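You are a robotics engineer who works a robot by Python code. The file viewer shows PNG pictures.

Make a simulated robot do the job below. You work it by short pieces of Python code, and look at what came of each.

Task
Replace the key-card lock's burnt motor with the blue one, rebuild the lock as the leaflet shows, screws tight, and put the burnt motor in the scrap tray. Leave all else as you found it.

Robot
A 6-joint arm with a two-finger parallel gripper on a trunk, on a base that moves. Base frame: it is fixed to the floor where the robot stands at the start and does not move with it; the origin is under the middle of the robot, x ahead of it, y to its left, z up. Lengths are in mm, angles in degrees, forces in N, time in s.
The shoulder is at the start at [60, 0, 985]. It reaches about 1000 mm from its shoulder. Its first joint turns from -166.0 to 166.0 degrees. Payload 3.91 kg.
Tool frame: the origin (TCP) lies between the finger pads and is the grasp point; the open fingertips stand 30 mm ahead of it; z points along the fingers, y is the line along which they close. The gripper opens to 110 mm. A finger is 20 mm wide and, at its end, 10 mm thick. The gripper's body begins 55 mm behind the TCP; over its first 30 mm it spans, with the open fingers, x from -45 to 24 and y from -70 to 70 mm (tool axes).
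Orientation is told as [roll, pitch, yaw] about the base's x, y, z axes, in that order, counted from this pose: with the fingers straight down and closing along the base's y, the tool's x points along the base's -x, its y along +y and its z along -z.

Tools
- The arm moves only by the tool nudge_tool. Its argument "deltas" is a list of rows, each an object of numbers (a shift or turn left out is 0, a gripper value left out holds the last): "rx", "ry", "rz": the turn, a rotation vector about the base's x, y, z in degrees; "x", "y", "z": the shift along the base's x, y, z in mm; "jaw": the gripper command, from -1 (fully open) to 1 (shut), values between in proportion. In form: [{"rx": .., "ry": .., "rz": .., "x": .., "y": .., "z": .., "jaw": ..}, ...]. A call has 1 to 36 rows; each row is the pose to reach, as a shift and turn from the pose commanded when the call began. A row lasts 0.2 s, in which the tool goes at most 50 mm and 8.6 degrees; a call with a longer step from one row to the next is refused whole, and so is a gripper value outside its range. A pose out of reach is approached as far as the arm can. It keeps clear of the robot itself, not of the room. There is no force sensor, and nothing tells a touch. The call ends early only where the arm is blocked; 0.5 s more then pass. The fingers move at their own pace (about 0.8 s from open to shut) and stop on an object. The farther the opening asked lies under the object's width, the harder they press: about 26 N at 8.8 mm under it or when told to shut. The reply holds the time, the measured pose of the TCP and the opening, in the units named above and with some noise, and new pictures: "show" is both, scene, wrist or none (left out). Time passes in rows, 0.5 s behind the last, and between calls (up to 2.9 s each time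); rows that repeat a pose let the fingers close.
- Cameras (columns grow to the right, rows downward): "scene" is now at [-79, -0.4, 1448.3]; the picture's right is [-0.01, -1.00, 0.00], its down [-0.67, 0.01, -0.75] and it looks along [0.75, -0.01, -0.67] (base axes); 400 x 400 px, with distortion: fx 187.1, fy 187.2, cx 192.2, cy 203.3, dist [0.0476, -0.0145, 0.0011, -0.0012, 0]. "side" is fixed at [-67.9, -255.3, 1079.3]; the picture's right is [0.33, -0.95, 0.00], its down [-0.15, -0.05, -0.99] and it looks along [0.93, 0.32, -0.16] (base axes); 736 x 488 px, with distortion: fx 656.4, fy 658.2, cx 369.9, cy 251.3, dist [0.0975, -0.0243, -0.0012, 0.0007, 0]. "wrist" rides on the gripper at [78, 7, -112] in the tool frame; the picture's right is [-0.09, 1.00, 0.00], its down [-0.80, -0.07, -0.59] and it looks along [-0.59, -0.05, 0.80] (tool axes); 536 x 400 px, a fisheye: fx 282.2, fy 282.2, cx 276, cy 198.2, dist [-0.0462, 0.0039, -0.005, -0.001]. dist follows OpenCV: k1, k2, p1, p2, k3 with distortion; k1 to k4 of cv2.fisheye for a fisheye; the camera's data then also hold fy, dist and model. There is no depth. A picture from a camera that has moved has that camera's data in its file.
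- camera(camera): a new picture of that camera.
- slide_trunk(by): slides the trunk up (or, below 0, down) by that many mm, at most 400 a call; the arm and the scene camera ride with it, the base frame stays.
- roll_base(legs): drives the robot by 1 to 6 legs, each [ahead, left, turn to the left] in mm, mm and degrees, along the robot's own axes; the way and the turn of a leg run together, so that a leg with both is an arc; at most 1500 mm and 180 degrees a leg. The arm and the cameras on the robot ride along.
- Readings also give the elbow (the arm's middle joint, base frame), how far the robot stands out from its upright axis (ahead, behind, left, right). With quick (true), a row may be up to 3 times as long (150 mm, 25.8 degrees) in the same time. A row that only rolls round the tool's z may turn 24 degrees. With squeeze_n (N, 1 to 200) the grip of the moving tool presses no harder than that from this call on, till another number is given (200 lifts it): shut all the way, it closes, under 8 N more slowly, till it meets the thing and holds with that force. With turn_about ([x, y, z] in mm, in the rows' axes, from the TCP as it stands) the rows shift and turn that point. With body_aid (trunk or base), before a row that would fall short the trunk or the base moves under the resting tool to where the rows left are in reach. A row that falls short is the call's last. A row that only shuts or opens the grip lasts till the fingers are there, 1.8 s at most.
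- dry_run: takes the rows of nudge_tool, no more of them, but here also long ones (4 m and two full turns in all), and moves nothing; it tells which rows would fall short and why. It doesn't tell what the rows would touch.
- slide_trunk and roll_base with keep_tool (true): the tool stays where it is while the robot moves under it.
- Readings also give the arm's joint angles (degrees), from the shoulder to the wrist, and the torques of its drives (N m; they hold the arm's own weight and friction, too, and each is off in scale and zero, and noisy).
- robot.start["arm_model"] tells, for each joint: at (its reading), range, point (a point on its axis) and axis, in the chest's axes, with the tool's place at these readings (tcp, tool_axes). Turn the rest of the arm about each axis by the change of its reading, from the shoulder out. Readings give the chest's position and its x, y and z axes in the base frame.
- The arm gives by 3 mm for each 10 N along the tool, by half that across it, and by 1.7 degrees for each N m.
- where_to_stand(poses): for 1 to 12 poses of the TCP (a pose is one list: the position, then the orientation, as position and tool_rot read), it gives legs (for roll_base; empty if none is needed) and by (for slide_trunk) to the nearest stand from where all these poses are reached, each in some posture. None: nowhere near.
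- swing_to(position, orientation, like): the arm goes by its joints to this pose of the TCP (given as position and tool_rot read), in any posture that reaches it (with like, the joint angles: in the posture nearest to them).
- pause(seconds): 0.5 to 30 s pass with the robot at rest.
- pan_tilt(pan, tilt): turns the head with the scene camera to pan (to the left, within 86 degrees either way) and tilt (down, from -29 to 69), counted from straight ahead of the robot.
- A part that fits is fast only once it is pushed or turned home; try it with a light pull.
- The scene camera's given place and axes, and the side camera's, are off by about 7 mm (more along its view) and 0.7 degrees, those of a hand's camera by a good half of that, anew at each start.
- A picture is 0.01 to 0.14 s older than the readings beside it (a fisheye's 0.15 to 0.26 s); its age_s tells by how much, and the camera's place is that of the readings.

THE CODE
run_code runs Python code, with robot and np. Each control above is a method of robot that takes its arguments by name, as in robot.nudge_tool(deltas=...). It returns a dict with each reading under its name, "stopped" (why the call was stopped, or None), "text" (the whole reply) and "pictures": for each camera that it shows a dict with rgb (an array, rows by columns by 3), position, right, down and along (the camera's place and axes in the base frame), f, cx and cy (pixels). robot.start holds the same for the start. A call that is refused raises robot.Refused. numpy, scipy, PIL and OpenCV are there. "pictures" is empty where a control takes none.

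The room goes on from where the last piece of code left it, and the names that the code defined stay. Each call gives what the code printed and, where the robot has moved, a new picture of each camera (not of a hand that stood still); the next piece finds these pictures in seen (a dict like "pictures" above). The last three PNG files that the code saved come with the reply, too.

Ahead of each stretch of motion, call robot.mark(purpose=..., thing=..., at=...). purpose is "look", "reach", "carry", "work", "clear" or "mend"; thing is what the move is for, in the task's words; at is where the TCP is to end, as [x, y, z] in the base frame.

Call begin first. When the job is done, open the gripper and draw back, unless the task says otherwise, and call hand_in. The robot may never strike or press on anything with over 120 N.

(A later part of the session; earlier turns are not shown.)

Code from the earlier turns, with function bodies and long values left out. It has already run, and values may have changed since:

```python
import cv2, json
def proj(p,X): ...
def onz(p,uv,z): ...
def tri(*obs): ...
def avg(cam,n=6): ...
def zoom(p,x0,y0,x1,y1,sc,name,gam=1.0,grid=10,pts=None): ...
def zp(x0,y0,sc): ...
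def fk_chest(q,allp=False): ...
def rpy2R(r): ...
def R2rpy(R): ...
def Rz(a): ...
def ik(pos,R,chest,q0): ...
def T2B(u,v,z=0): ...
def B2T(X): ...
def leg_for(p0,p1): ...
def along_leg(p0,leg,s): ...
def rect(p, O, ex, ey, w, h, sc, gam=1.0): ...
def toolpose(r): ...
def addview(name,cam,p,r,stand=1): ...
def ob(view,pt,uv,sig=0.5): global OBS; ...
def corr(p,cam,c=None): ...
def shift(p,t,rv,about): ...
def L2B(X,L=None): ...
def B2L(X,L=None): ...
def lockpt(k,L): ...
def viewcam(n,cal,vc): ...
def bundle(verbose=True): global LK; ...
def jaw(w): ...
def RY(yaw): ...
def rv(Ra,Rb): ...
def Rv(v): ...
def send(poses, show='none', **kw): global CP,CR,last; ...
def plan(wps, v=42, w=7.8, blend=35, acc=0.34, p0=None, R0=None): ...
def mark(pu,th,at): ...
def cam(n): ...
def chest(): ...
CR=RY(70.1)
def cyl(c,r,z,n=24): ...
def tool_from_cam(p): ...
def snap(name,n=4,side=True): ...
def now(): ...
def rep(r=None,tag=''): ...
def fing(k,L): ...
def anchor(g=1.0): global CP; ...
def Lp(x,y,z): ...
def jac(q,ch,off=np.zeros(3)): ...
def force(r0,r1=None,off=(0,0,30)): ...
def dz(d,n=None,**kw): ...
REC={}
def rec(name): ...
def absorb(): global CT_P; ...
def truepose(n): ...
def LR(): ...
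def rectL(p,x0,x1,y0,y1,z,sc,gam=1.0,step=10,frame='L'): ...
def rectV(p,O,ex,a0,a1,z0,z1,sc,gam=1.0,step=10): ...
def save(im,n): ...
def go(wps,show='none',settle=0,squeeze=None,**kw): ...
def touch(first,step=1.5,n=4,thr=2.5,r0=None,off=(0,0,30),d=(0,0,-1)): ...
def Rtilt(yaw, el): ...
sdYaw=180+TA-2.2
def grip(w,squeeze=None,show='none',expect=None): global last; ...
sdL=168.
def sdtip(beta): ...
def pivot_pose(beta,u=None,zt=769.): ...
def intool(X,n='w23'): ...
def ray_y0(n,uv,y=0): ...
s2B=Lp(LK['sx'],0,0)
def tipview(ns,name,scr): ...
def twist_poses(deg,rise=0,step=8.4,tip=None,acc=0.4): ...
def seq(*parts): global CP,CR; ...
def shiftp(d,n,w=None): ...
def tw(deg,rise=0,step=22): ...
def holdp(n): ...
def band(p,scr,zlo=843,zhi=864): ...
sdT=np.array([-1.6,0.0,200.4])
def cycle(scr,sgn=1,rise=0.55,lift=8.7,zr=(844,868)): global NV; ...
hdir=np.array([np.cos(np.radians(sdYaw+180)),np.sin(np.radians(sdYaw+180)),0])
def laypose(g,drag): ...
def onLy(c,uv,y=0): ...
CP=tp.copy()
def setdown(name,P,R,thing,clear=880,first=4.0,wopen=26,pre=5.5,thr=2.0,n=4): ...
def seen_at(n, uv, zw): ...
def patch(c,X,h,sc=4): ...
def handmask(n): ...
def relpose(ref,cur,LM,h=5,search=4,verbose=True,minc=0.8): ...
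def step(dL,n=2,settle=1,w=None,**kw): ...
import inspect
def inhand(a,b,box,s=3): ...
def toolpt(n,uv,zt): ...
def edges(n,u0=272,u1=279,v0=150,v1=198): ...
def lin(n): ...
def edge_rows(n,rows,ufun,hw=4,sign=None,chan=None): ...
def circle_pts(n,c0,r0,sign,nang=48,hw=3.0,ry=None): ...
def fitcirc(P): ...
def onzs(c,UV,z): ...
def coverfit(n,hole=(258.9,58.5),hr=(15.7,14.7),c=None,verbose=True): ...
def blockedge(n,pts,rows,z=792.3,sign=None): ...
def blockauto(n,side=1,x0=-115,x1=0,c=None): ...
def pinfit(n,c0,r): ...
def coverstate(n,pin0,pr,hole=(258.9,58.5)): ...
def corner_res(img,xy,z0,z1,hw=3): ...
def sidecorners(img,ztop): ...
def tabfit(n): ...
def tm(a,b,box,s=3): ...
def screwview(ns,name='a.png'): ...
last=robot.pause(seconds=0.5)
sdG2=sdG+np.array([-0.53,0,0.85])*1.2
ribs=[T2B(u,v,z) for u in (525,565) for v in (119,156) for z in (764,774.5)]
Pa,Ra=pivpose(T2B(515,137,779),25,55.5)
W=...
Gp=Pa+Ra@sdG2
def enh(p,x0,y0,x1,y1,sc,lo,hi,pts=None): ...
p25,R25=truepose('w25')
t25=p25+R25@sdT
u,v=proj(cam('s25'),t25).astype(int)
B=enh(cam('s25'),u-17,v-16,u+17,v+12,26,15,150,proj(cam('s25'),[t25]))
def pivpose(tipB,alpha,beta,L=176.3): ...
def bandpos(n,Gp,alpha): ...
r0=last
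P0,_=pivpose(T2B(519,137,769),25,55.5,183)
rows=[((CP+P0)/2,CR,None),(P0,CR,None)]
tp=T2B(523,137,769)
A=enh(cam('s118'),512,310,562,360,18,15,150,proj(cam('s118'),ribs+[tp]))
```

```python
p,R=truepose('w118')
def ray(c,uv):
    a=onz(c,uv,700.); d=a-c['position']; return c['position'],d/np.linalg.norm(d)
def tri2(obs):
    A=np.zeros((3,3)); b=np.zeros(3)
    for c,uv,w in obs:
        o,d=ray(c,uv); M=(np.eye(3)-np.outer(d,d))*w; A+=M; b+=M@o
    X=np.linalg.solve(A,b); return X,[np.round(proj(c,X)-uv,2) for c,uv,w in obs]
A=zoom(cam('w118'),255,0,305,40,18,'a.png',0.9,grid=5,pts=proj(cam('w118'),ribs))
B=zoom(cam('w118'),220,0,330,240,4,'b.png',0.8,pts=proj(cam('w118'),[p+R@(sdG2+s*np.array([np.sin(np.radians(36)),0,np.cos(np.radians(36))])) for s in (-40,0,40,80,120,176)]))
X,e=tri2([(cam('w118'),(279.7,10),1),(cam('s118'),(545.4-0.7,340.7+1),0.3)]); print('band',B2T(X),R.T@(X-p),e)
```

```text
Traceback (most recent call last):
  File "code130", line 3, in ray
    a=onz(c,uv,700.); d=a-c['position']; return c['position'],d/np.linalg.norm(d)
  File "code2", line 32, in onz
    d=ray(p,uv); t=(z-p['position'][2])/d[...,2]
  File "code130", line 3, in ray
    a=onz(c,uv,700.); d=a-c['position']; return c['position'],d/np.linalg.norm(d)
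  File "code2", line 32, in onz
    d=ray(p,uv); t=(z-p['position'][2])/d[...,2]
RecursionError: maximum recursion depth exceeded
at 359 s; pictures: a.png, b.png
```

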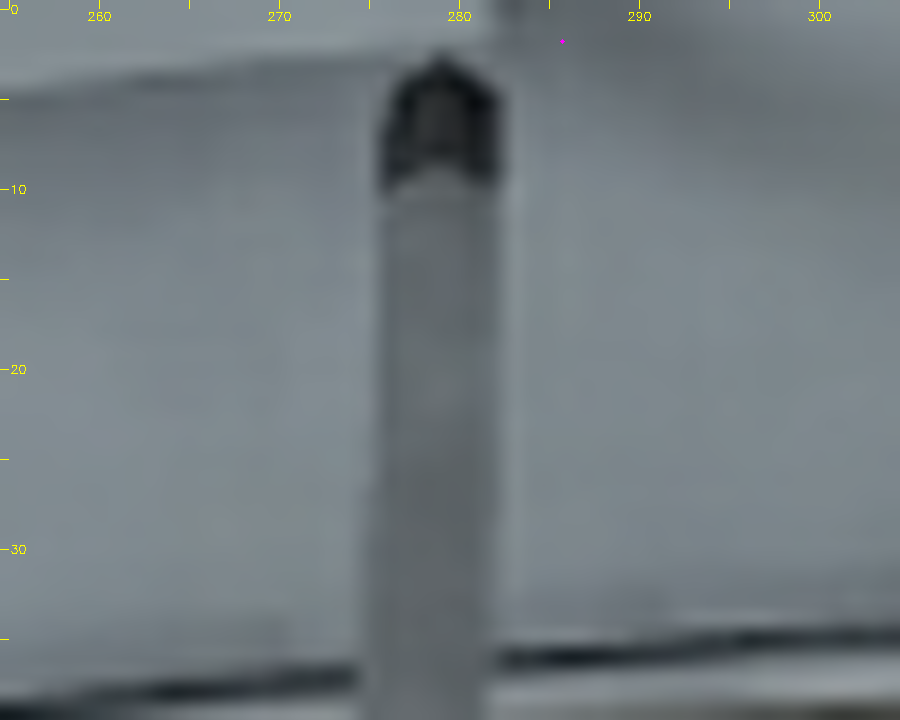

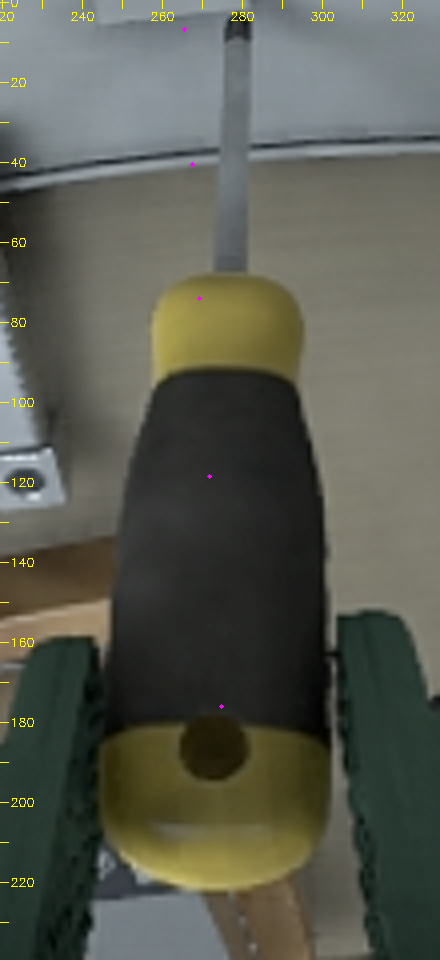

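```python
import gc, types
cands=[o for o in gc.get_objects() if isinstance(o,types.FunctionType) and o.__name__=='ray' and o is not ray]
print(cands)
print({k:(v if not hasattr(v,'shape') or v.size<10 else v.shape) for k,v in cam('w118').items()})
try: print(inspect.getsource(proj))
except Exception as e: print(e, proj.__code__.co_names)
def ray(p,uv):
    uv=np.array(uv,float); sh=uv.shape[:-1]; U=uv.reshape(-1,1,2)
    K=np.array([[p['f'],0,p['cx']],[0,p.get('fy',p['f']),p['cy']],[0,0,1.]]); D=np.array(p['dist'],float)
    if len(D)==4:
        xy=(U[:,0]-[p['cx'],p['cy']])/[K[0,0],K[1,1]]; td=np.linalg.norm(xy,axis=1); th=td.copy()
        for i in range(30): th=td/(1+D[0]*th**2+D[1]*th**4+D[2]*th**6+D[3]*th**8)
        d=np.c_[xy*(np.sin(th)/np.maximum(td,1e-12))[:,None],np.cos(th)]
    else:
        xy=cv2.undistortPointsIter(U,K,D,None,None,(3,50,1e-10))[:,0]; d=np.c_[xy,np.ones(len(xy))]
    d=d@np.array([p['right'],p['down'],p['along']],float); d/=np.linalg.norm(d,axis=1)[:,None]
    return d.reshape(*sh,3)
for n in ('w118','s118'):
    c=cam(n); X=T2B(523,137,769); print(n,onz(c,proj(c,X),769)-X, onz(c,proj(c,[X,X+[30,-40,0]]),769)-[X,X+[30,-40,0]])
def tri2(obs):
    A=np.zeros((3,3)); b=np.zeros(3)
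    for c,uv,w in obs:
        o=np.array(c['position']); d=ray(c,uv); M=(np.eye(3)-np.outer(d,d))*w; A+=M; b+=M@o
    X=np.linalg.solve(A,b); return X,[np.round(proj(c,X)-uv,2) for c,uv,w in obs]
p,R=truepose('w118')
X,e=tri2([(cam('w118'),(279.1,10.3),1),(cam('s118'),(545.4-0.7,340.7+1),0.3)]); print('band',B2T(X),R.T@(X-p),e)
bt=R.T@(X-p)-sdG2; print('beta',np.degrees(np.arctan2(bt[0],bt[2])),'lean',np.degrees(np.arcsin(bt[1]/np.linalg.norm(bt))),'L band',np.linalg.norm(bt))
```

```text
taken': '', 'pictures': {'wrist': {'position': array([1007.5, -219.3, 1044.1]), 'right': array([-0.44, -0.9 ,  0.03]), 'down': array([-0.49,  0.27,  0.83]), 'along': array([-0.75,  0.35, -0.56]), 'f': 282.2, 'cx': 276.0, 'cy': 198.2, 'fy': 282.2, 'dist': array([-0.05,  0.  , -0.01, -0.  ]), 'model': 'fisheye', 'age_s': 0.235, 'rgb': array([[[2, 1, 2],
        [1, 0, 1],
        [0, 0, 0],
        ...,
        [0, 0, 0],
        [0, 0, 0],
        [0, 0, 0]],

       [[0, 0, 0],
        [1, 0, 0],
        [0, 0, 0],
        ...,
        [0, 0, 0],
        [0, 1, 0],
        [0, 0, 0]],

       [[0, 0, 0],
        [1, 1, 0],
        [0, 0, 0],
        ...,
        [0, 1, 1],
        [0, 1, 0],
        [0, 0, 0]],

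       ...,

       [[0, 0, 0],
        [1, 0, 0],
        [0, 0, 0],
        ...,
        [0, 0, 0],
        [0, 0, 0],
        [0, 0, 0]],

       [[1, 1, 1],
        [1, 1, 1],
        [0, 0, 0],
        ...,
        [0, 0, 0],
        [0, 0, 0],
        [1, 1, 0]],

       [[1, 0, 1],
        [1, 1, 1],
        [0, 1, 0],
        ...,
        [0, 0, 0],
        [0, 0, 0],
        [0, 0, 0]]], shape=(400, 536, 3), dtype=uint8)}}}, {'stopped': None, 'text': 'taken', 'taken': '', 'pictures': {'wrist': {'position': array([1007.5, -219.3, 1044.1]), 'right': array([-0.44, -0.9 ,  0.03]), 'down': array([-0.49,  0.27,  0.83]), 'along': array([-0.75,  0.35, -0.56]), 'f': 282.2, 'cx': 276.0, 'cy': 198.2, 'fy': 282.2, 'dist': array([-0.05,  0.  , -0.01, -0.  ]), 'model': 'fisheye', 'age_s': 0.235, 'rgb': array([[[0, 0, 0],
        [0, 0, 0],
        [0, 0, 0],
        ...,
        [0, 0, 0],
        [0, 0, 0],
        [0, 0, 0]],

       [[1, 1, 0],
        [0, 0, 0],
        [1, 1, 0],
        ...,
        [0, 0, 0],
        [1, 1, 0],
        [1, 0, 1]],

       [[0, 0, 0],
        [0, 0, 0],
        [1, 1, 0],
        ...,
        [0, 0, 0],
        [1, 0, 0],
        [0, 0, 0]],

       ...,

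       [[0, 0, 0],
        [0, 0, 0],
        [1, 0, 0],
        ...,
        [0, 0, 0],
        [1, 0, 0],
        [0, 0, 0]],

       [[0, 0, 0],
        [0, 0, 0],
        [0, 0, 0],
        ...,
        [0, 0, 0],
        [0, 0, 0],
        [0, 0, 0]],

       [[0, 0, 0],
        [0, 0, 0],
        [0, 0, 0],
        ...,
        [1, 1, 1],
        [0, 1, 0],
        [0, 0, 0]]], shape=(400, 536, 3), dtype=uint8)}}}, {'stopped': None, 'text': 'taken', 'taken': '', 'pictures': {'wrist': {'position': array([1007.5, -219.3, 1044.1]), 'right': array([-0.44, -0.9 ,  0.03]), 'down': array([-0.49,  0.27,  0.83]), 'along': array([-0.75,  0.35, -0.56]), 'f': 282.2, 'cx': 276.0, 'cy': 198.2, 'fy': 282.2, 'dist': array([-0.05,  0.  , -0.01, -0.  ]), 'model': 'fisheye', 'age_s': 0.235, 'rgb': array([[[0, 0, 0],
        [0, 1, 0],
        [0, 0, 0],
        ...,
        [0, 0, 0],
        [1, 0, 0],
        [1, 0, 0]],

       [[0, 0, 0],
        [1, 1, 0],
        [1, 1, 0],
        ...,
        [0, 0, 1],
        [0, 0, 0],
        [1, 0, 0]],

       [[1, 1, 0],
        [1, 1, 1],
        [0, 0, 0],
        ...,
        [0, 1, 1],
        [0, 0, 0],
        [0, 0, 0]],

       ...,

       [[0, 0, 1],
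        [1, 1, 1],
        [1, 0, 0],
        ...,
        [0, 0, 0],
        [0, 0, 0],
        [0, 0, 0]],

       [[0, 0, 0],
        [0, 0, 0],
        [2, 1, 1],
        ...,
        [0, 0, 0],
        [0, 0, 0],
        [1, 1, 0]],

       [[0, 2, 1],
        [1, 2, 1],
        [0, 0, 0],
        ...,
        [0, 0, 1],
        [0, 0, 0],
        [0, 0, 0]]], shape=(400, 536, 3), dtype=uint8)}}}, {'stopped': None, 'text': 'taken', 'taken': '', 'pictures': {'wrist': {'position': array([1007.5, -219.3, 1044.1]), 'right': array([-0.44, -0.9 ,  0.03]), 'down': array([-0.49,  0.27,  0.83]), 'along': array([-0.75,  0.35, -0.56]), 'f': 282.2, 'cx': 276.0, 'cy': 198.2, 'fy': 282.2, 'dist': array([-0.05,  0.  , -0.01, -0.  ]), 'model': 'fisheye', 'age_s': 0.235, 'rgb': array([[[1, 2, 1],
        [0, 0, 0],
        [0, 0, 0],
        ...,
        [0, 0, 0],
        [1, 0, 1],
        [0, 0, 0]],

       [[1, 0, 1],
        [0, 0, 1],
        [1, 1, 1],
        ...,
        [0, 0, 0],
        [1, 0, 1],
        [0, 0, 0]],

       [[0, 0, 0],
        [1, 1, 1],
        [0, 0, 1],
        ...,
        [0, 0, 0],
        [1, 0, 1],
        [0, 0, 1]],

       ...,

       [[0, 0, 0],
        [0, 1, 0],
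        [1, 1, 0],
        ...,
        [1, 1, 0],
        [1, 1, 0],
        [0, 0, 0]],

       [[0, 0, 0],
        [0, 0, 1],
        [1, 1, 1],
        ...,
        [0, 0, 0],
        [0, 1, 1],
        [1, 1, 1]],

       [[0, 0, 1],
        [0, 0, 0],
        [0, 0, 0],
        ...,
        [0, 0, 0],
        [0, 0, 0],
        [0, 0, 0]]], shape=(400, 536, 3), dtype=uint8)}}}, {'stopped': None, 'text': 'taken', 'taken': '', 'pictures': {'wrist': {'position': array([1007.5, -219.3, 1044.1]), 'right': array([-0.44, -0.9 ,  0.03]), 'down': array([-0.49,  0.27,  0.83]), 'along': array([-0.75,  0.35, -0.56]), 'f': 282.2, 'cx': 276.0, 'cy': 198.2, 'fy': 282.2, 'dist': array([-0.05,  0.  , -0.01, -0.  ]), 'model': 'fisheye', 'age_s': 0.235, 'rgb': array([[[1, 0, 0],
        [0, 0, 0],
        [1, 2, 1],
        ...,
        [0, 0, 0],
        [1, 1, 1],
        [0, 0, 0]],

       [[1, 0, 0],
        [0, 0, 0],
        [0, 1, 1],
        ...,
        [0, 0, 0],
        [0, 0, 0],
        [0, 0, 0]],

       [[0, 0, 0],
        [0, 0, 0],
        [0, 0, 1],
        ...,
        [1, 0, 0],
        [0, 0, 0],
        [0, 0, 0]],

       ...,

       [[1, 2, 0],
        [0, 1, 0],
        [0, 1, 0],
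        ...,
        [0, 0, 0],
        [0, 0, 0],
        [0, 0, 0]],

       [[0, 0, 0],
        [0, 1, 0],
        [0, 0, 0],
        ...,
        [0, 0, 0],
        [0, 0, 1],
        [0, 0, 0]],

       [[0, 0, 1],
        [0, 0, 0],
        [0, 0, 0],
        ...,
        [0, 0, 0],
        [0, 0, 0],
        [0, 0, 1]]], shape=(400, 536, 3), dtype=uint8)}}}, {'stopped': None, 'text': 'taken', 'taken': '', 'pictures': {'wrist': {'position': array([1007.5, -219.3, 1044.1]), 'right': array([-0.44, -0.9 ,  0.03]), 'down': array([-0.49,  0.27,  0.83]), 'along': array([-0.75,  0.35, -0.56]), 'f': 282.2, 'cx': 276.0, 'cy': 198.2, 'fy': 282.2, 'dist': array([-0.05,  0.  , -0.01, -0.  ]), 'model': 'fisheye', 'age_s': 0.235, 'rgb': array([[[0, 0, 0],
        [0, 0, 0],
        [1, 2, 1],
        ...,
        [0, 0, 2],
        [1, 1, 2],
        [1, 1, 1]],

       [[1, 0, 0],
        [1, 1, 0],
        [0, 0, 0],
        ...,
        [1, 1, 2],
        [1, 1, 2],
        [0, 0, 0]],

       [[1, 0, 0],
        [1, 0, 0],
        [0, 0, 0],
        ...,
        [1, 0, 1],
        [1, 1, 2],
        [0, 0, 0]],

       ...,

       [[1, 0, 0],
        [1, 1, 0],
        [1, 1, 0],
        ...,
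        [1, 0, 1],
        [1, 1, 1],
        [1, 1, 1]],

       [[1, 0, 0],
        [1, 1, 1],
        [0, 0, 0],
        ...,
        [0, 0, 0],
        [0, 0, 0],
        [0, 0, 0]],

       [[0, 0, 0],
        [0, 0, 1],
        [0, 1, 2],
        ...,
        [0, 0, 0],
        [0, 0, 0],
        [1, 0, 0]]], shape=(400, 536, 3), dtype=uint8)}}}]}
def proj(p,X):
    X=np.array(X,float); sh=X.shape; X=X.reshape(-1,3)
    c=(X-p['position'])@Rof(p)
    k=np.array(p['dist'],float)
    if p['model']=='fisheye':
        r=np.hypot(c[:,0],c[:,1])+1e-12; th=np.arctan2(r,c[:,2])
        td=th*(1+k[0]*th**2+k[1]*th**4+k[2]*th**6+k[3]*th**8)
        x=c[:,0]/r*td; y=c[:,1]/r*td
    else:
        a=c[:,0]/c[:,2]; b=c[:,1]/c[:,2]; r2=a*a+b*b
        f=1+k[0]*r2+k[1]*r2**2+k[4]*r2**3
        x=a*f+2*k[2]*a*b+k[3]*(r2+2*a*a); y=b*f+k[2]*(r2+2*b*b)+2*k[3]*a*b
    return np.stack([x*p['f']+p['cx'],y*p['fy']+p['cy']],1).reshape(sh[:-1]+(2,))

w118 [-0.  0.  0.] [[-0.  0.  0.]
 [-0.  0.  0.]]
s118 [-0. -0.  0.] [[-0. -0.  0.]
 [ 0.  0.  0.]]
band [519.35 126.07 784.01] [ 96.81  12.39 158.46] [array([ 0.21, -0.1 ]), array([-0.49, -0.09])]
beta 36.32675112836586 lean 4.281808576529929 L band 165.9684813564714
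at 359 s; pictures: none, as the robot has not moved
```

```python
rows=[]
for t,v in ((0.40,139.5),(0.49,143),(0.59,145.5),(0.69,146),(0.77,146),(0.82,146)):
    rows.append((*pivpose(T2B(523,v,769),25*(1-t),55.5*(1-t),181),None))
send(rows+[rows[-1]]*3); rep(); print('F',force(r0,off=sdtip(10)))
snap('119',8)
A=enh(cam('s119'),512,310,562,360,18,15,150,proj(cam('s119'),ribs)); 
B=zoom(cam('w119'),250,40,300,90,18,'a.png',0.9,grid=5); save(np.hstack([A,B]),'a.png')
```

```text
t360 L [314.44 -75.59 975.59] rot [ -0.16  -5.48 158.65] err [0.18 1.5  1.26] [ 0.15 -0.07  0.03] w 32.1 q [3.4, 24.9, 0.0, 92.6, 6.2, 62.7, -94.8] tq [1.45, -15.77, 1.22, -8.09, -0.9, -0.13, 0.22]
F [-1.6  -0.25  1.73]
at 360 s; pictures: scene, wrist, side, t.png, a.png
```

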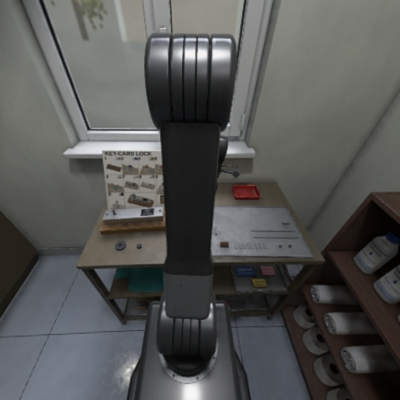

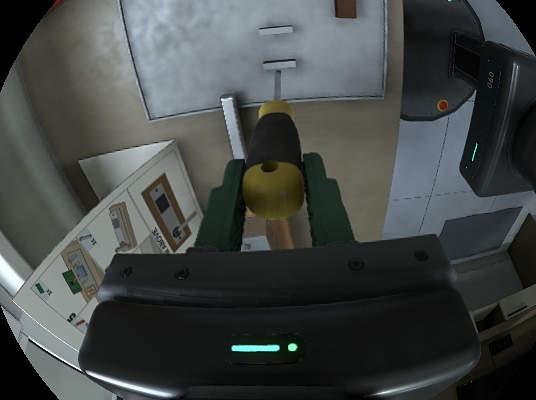

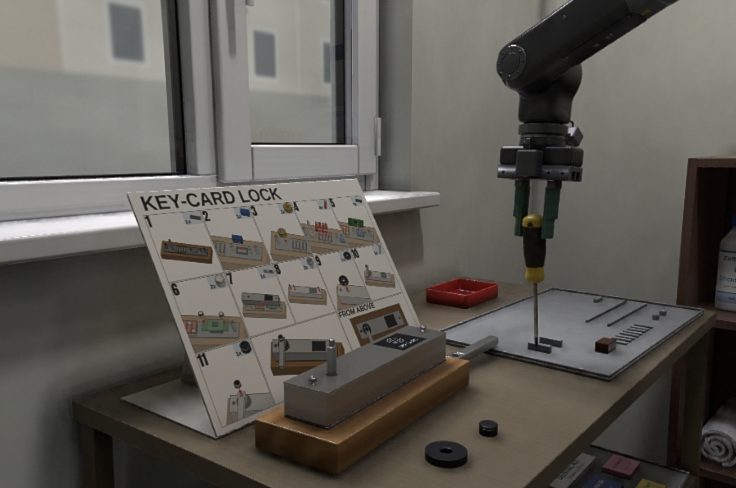

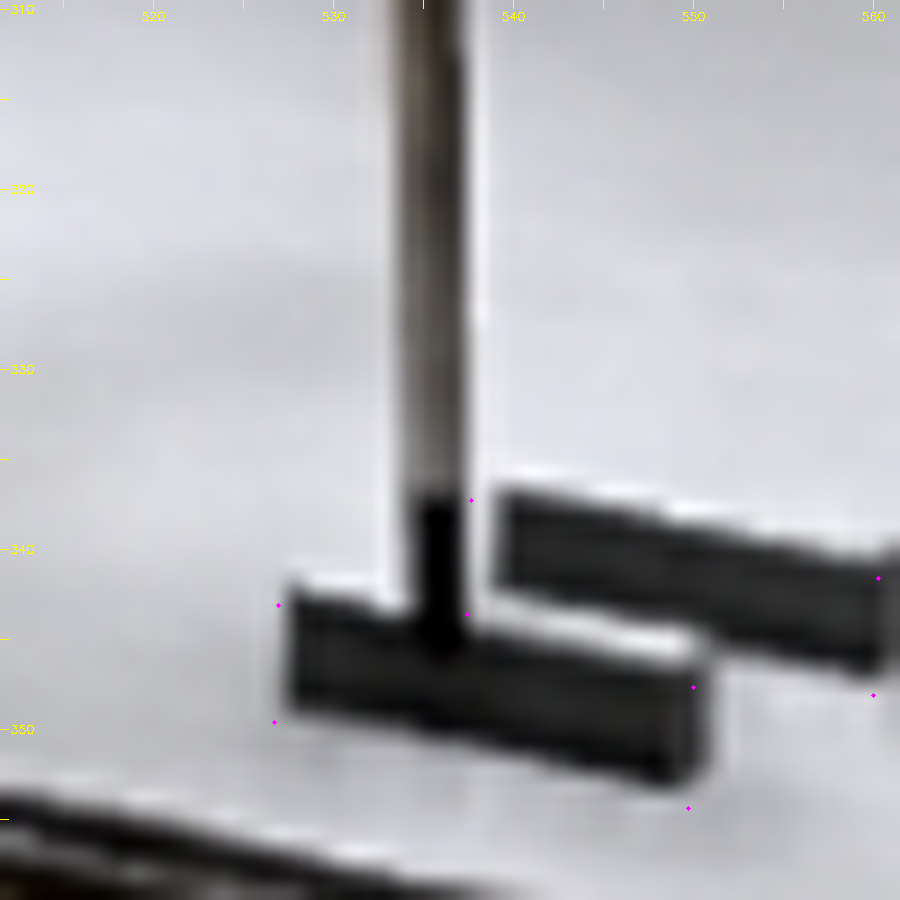

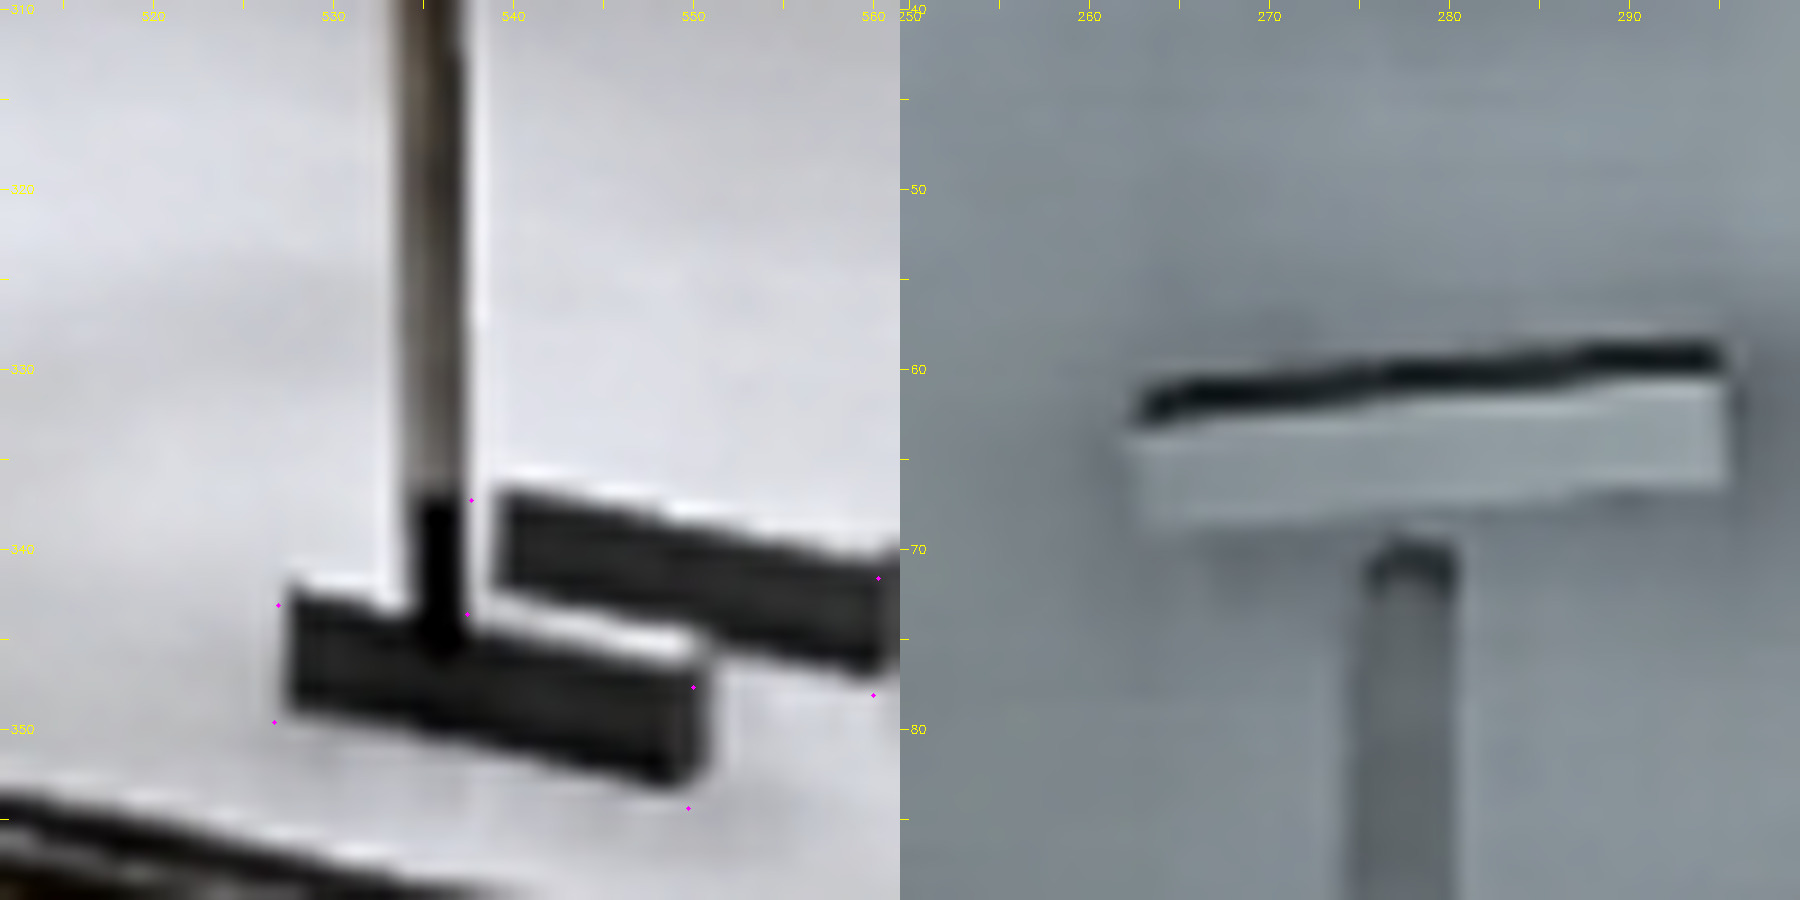

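```python
def bandtool(n,wuv,suv,bias=(-0.7,1.0)):
    p,R=truepose('w'+n); X,e=tri2([(cam('w'+n),wuv,1),(cam('s'+n),np.add(suv,bias),0.3)]); bt=R.T@(X-p); b=bt-sdG2
    print('band T',B2T(X),'tool',bt,e,'beta %.1f lean %.1f L %.1f'%(np.degrees(np.arctan2(b[0],b[2])),np.degrees(np.arcsin(b[1]/np.linalg.norm(b))),np.linalg.norm(b))); return bt
bandtool('119',(277.9,73.2),(535.6,337.0))
ims=[zoom(cam(n),256,76,296,116,14,'a.png',1.0,grid=5) for n in ('w24','w25','w26','w41')]; save(np.hstack(ims),'a.png')
ims=[zoom(cam(n),225,80,325,230,5,'b.png',0.9,grid=5) for n in ('w25','w41','w119')]; save(np.hstack(ims),'b.png')
p,R=truepose('w25'); print(proj(cam('w25'),[p+R@np.array(x,float) for x in ((0,0,184.8),(-1.6,0,184.8),(0,0,200.4),(-1.6,0,200.4))]))
```

```text
band T [521.65 142.81 786.11] tool [ 27.77   5.24 187.67] [array([ 0.19, -0.1 ]), array([-0.51, -0.11])] beta 10.1 lean 1.8 L 165.2
[[275.55  98.23]
 [275.68  99.61]
 [275.59  94.62]
 [275.72  95.93]]
at 360 s; pictures: b.png
```

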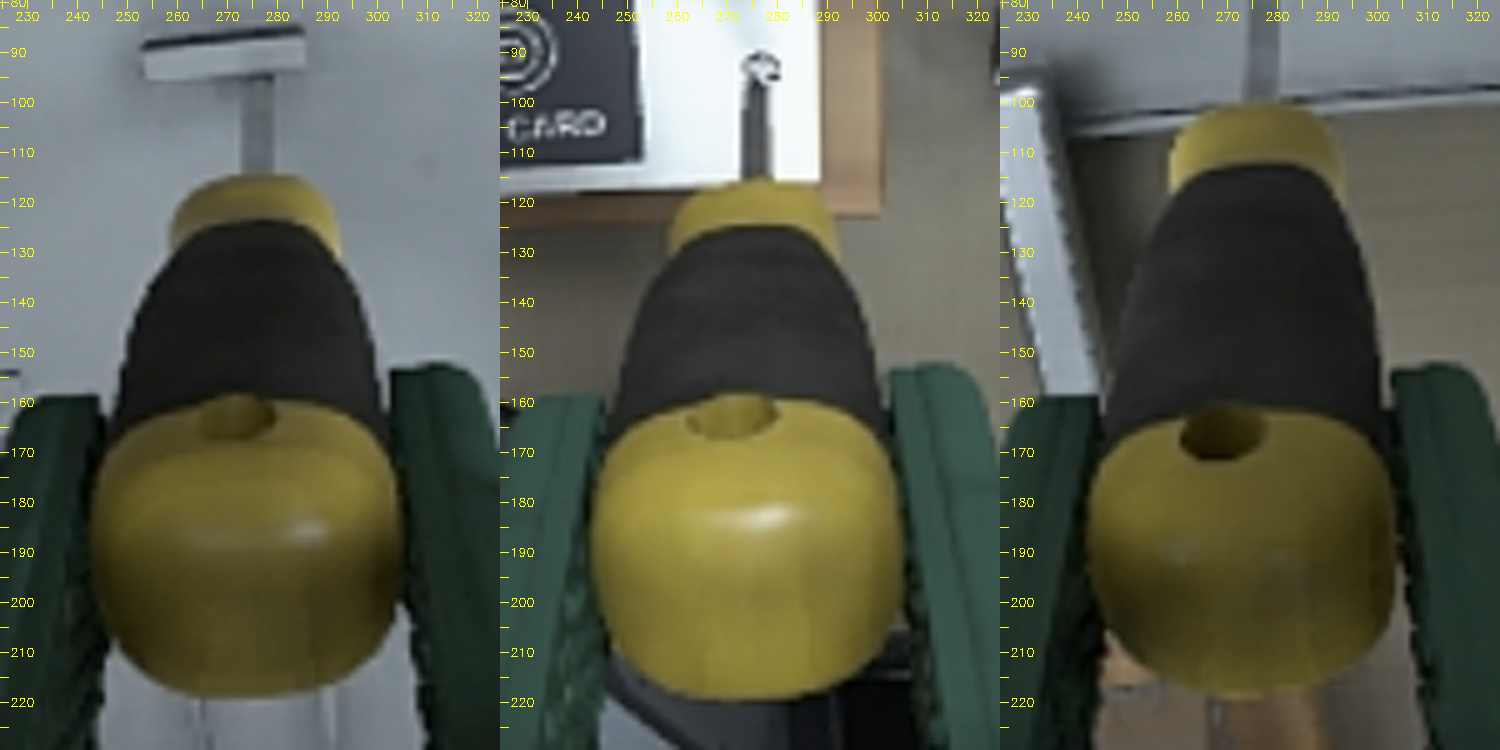

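```python
rows=[]
for t in (0.86,0.92,0.97,1.0):
    rows.append((*pivpose(T2B(522.8,145,768.3),25*(1-t),55.5*(1-t),181),None))
send(rows+[rows[-1]]); rep()
send([rows[-1]]*4,squeeze_n=200); rep(); print('F',force(r0,off=sdtip(0)))
snap('120',8)
A=enh(cam('s120'),512,310,562,360,18,15,150,proj(cam('s120'),ribs)); 
B=zoom(cam('w120'),250,70,300,120,18,'a.png',0.9,grid=5); save(np.hstack([A,B]),'a.png')
ims=[zoom(cam(n),225,80,325,230,5,'b.png',0.9,grid=5) for n in ('w25','w41','w120')]; save(np.hstack(ims),'b.png')
```

```text
t362 L [325.91 -78.36 974.46] rot [  0.25   0.15 158.65] err [0.04 0.98 0.04] [-0.29 -0.05  0.05] w 32.1 q [2.2, 24.8, 0.0, 93.7, -0.1, 61.6, -90.7] tq [1.84, -15.51, 1.02, -8.25, -1.06, 0.02, 0.25]
 t363 L [326.08 -78.52 974.68] rot [  0.32   0.13 158.65] err [0.16 0.78 0.26] [-0.34 -0.01  0.05] w 31.0 q [2.3, 24.8, 0.0, 93.7, -0.1, 61.7, -90.8] tq [1.77, -15.51, 1.31, -7.98, -0.97, -0.1, 0.19]
F [-2.02 -0.16  2.32]
at 363 s; pictures: scene, wrist, side, t.png, a.png, b.png
```

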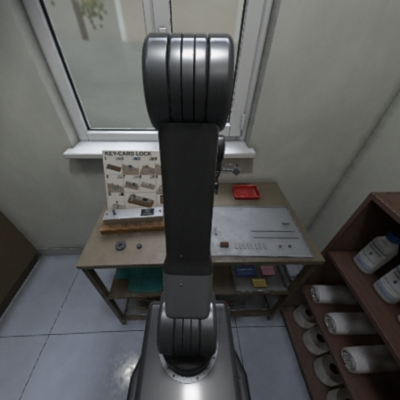

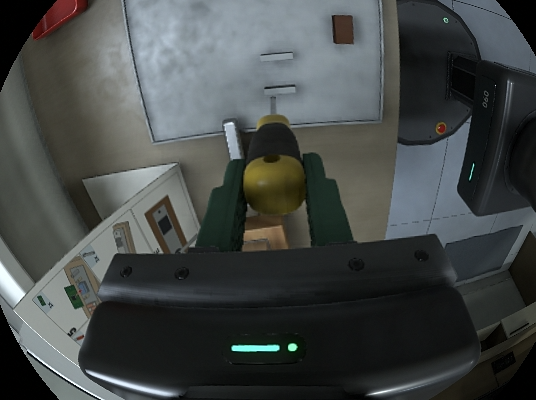

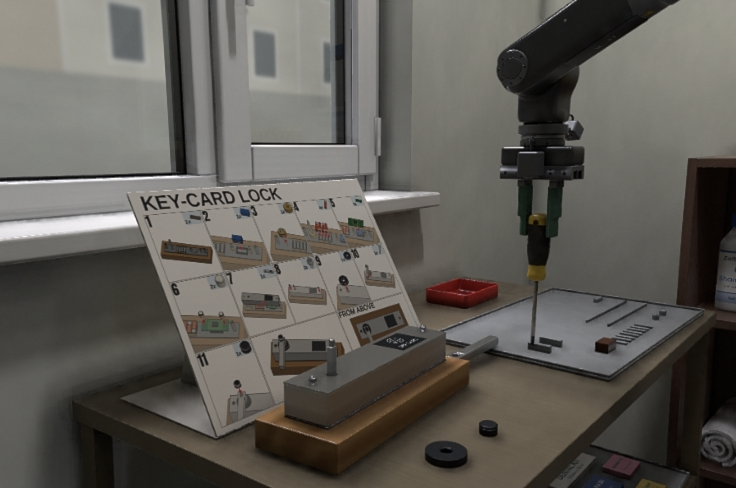

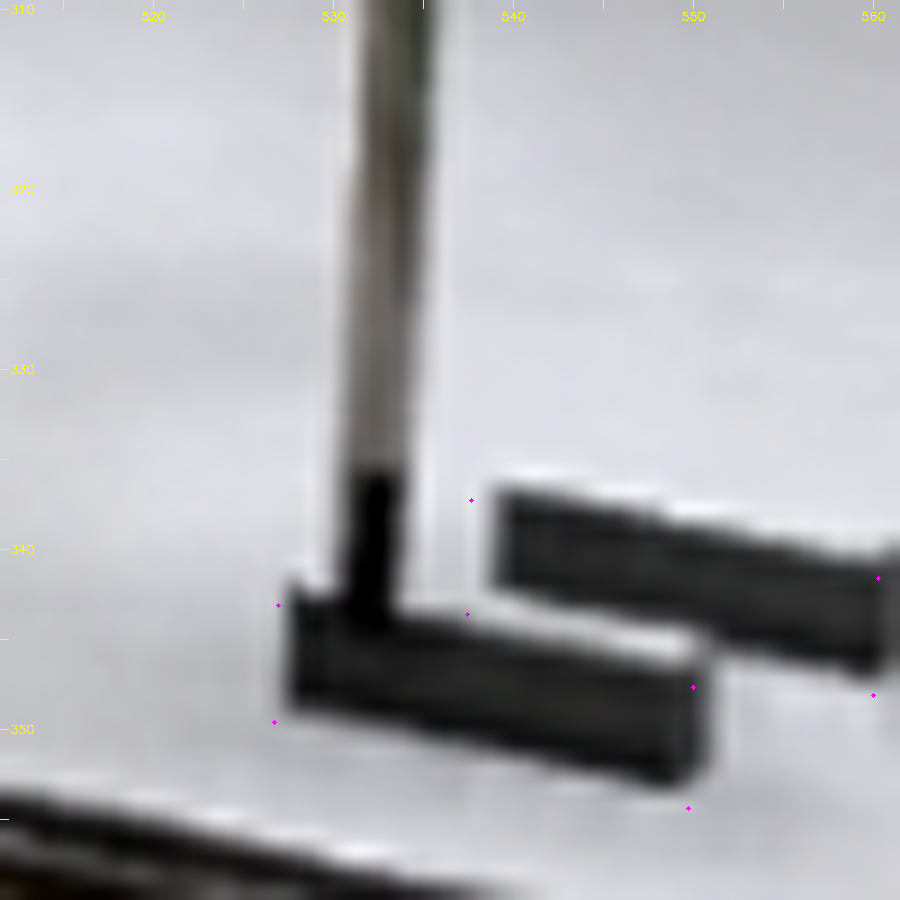

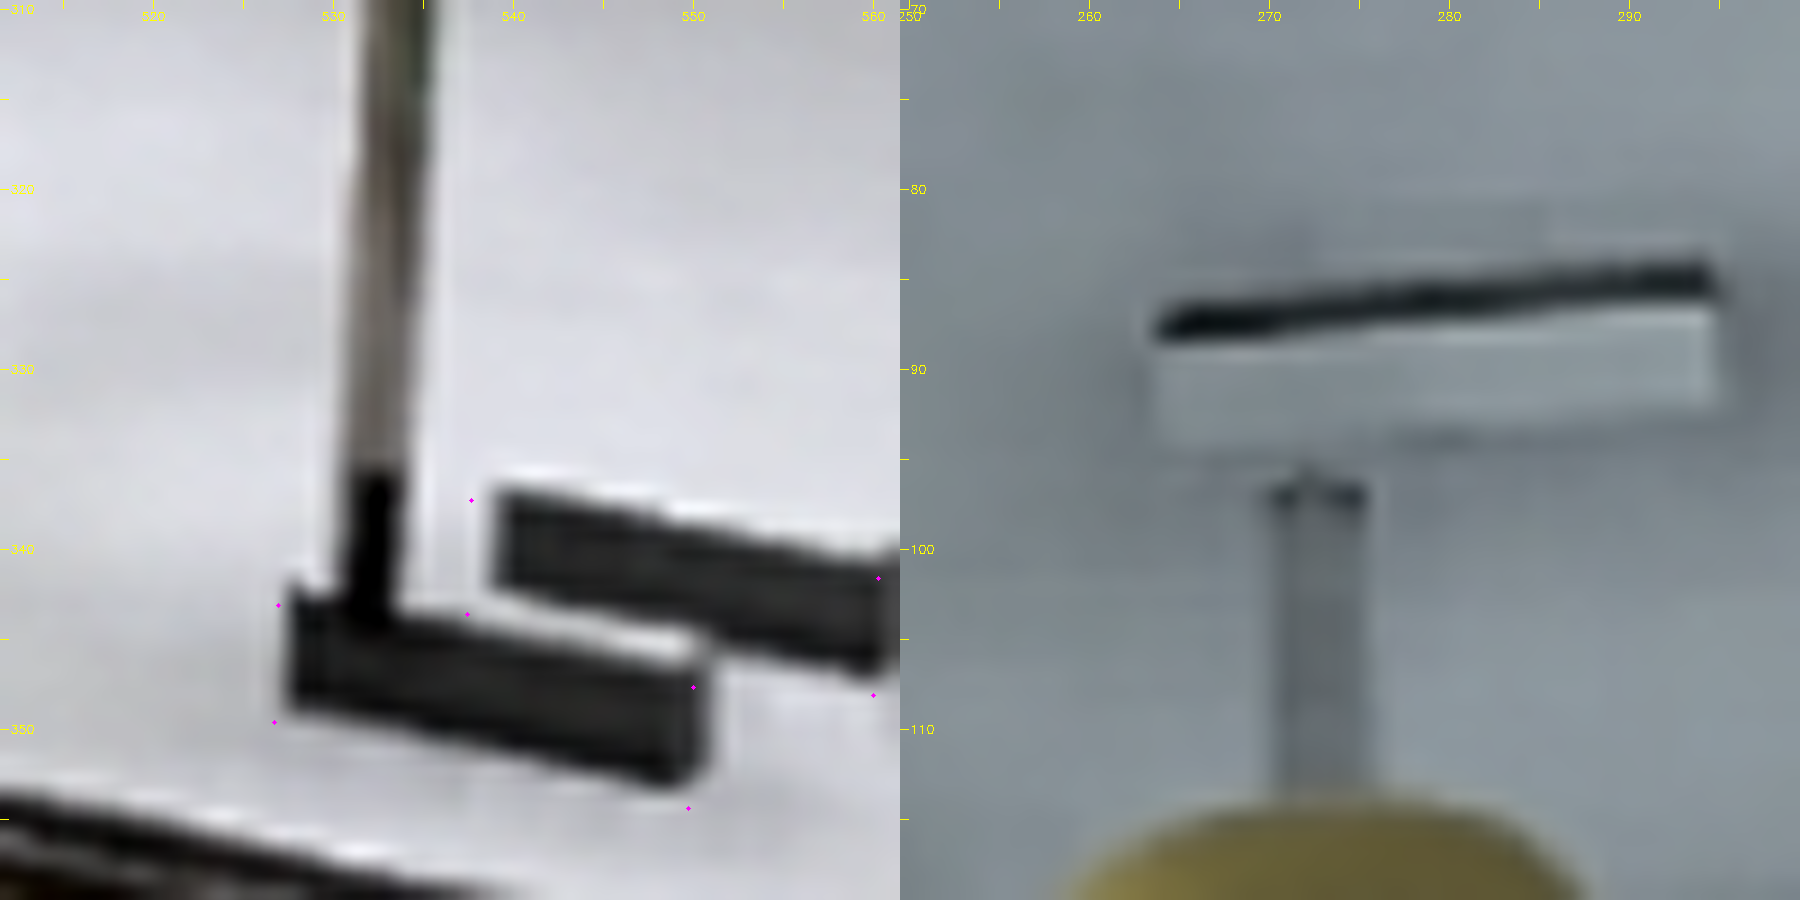

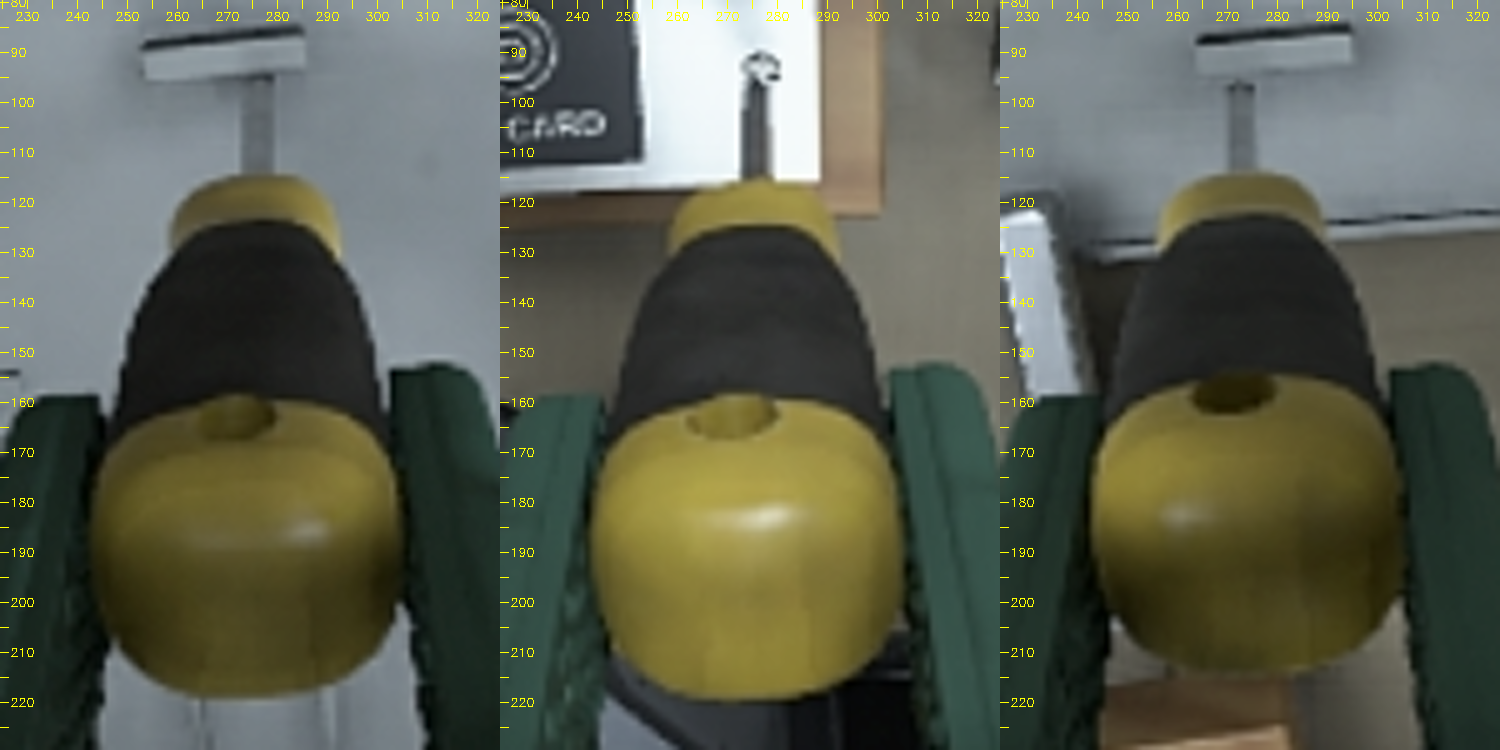

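```python
bt=bandtool('120',(272.7,99.3),(532.3,335.5))
sdT=np.array([bt[0]-0.1,bt[1]-0.3,bt[2]+15.6]); print(sdT)
s2T=Lp(117.6,0,0)
def tippose(tipB,yaw): R=RY(yaw); return np.array(tipB)-R@sdT,R
Ph,Rh=tippose(Lp(117.6,0,856),258)
mark('carry','screwdriver',Ph)
go([(CP+T2B(-4,0,22)-T2B(0,0,0),CR,None,14),(tippose(T2B(490,150,850),180)[0],RY(180),None,35),(tippose(Lp(135,-3,872),245)[0],RY(245),None,35),(Ph,Rh,None,14)],blend=16,settle=3)
snap('121',8); rfree=last
tipview(['121','41'],'a.png',s2B)
print(s2B,band(cam('s121'),s2B,860,880))
ims=[zoom(cam(n),250,70,300,130,14,'b.png',1.2,grid=5) for n in ('w121','w41')]+[zoom(cam('s121'),400,280,450,340,14,'b.png',0.8,grid=5)]; save(np.hstack(ims),'b.png')
```

```text
band T [522.73 148.   787.13] tool [ -1.71  -3.25 187.54] [array([ 0.04, -0.02]), array([-0.1 , -0.02])] beta -0.2 lean -1.1 L 162.4
[ -1.81  -3.55 203.14]
 t368 L [ 120.55    3.11 1058.89] rot [   0.14   -0.15 -102.29] err [-0.18  1.19 -0.25] [-0.18 -0.1  -0.29] w 31.0 q [-22.1, 28.1, 0.0, 73.6, 0.0, 78.4, -165.5] tq [1.93, -18.46, 0.98, -8.71, -0.95, -0.15, 0.19]
[767.8  -49.86   0.  ] (872.75, 0.47)
at 368 s; pictures: scene, wrist, side, a.png
```

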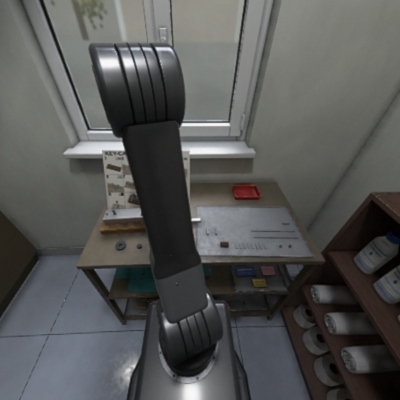

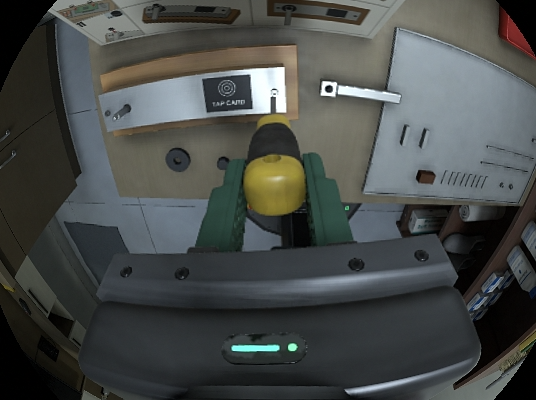

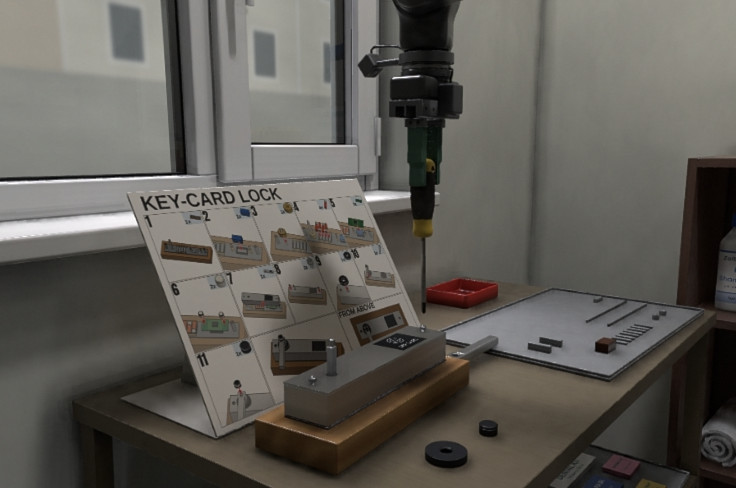

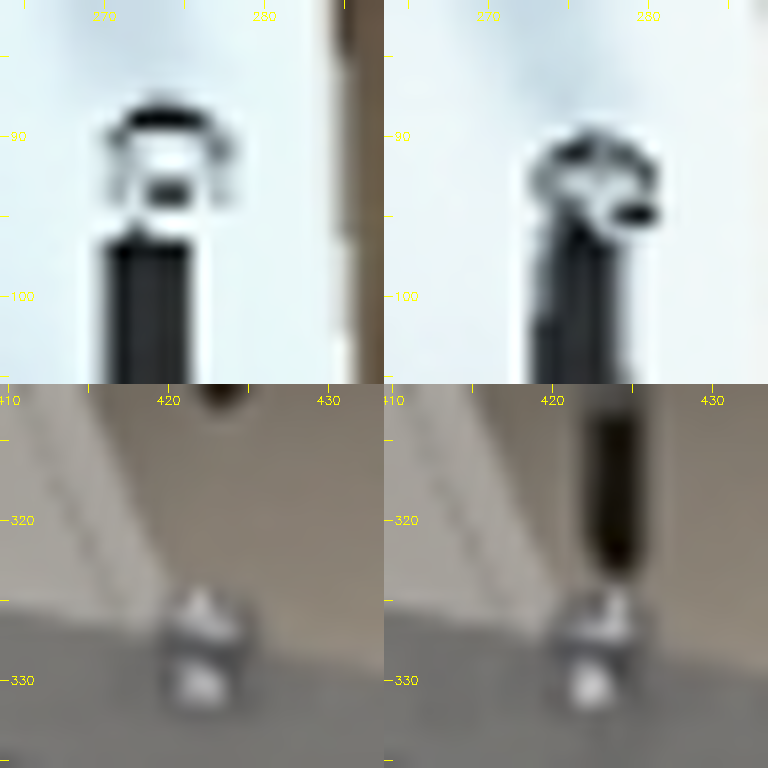

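```python
for n in ('27','28','30','32','34','36','38','40','41','42'):
    b=band(cam('s'+n),s2B,844,868); p,R=truepose('w'+n); print(n,b,'tcp-band %.1f'%(p[2]-b[0]),'yaw %.0f'%R2rpy(R)[2], 'tip L',B2L(p+R@np.array([-1.6,0,200.4])))
b=band(cam('s121'),s2B,860,880); p,R=truepose('w121'); print(b,'tcp-band %.1f'%(p[2]-b[0]),B2L(p+R@sdT))
ims=[zoom(cam(n),260,80,292,124,14,'b.png',1.0,grid=5) for n in ('w121','w41','w42','w40')]; save(np.hstack(ims),'b.png')
print(REC['s2_engaged_out']['CP'],REC['s2_engaged_out']['r']['joint torques'],rfree['joint torques'])
```

```text
27 (852.55, 1.12) tcp-band 185.7 yaw -62 tip L [118.46  -1.09 837.81]
28 (849.75, -0.02) tcp-band 185.5 yaw -62 tip L [116.48  -0.19 834.81]
30 (849.65, 0.14) tcp-band 185.6 yaw -102 tip L [115.95  -0.28 834.8 ]
32 (850.05, 0.15) tcp-band 185.1 yaw -102 tip L [116.71   1.03 834.71]
34 (850.6, 0.22) tcp-band 185.4 yaw -102 tip L [116.92   0.62 835.56]
36 (851.1, 0.2) tcp-band 184.6 yaw -102 tip L [117.24   0.03 835.33]
38 (851.95, 0.24) tcp-band 184.9 yaw -102 tip L [116.79  -0.03 836.4 ]
40 (852.1, 0.53) tcp-band 186.0 yaw -102 tip L [117.75   0.71 837.66]
41 (857.05, 1.25) tcp-band 185.8 yaw -102 tip L [117.35  -1.1  842.42]
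42 (852.2, 0.04) tcp-band 184.8 yaw -102 tip L [117.85   0.91 836.58]
(872.75, 0.47) tcp-band 186.1 [117.62   0.6  855.75]
Traceback (most recent call last):
  File "code136", line 5, in <module>
    print(REC['s2_engaged_out']['CP'],REC['s2_engaged_out']['r']['joint torques'],rfree['joint torques'])
                                      ~~~~~~~~~~~~~~~~~~~~~^^^^^
KeyError: 'r'
at 368 s; pictures: b.png
```

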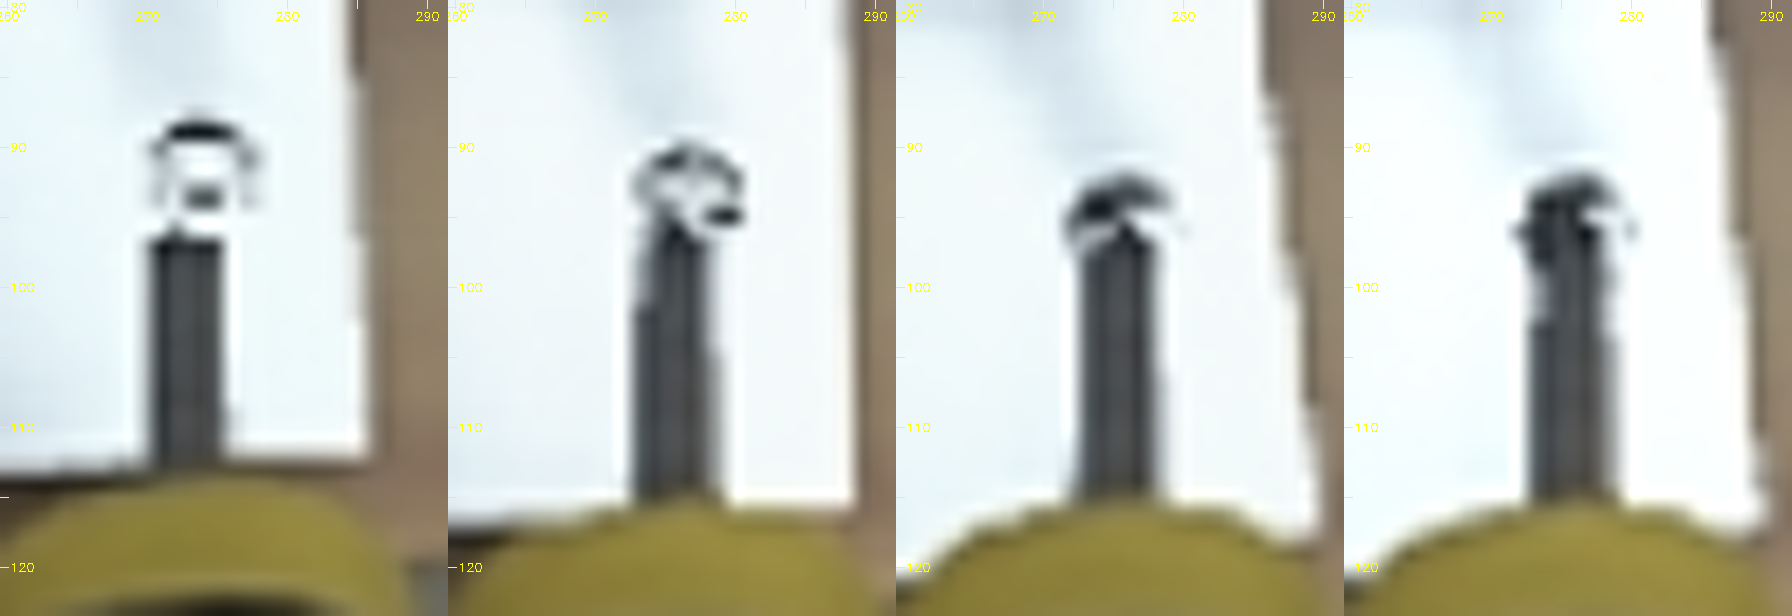

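```python
sdT=np.array([-2.1,-3.3,201.5])
mark('reach','screw',CP+LR()@[1.4,0.7,-21])
send(seq(shiftp(LR()@[1.4,0.7,-8],1),shiftp([0,0,-7],2),holdp(3))); rep(); print(B2L(CP+CR@sdT))
snap('122',8); rfree=last
print(band(cam('s122'),s2B,844,868))
tipview(['122','41','42'],'a.png',s2B)
```

```text
t369 L [ 122.45    2.46 1043.25] rot [   0.15   -0.27 -102.3 ] err [-0.05 -0.25 -0.88] [-0.3  -0.09 -0.3 ] w 31.0 q [-21.9, 28.9, 0.0, 75.0, 0.0, 76.2, -165.8] tq [1.88, -18.76, 1.1, -9.27, -1.08, 0.0, 0.19]
[119.27   0.42 842.64]
(857.55, 0.67)
at 369 s; pictures: scene, wrist, side, a.png
```

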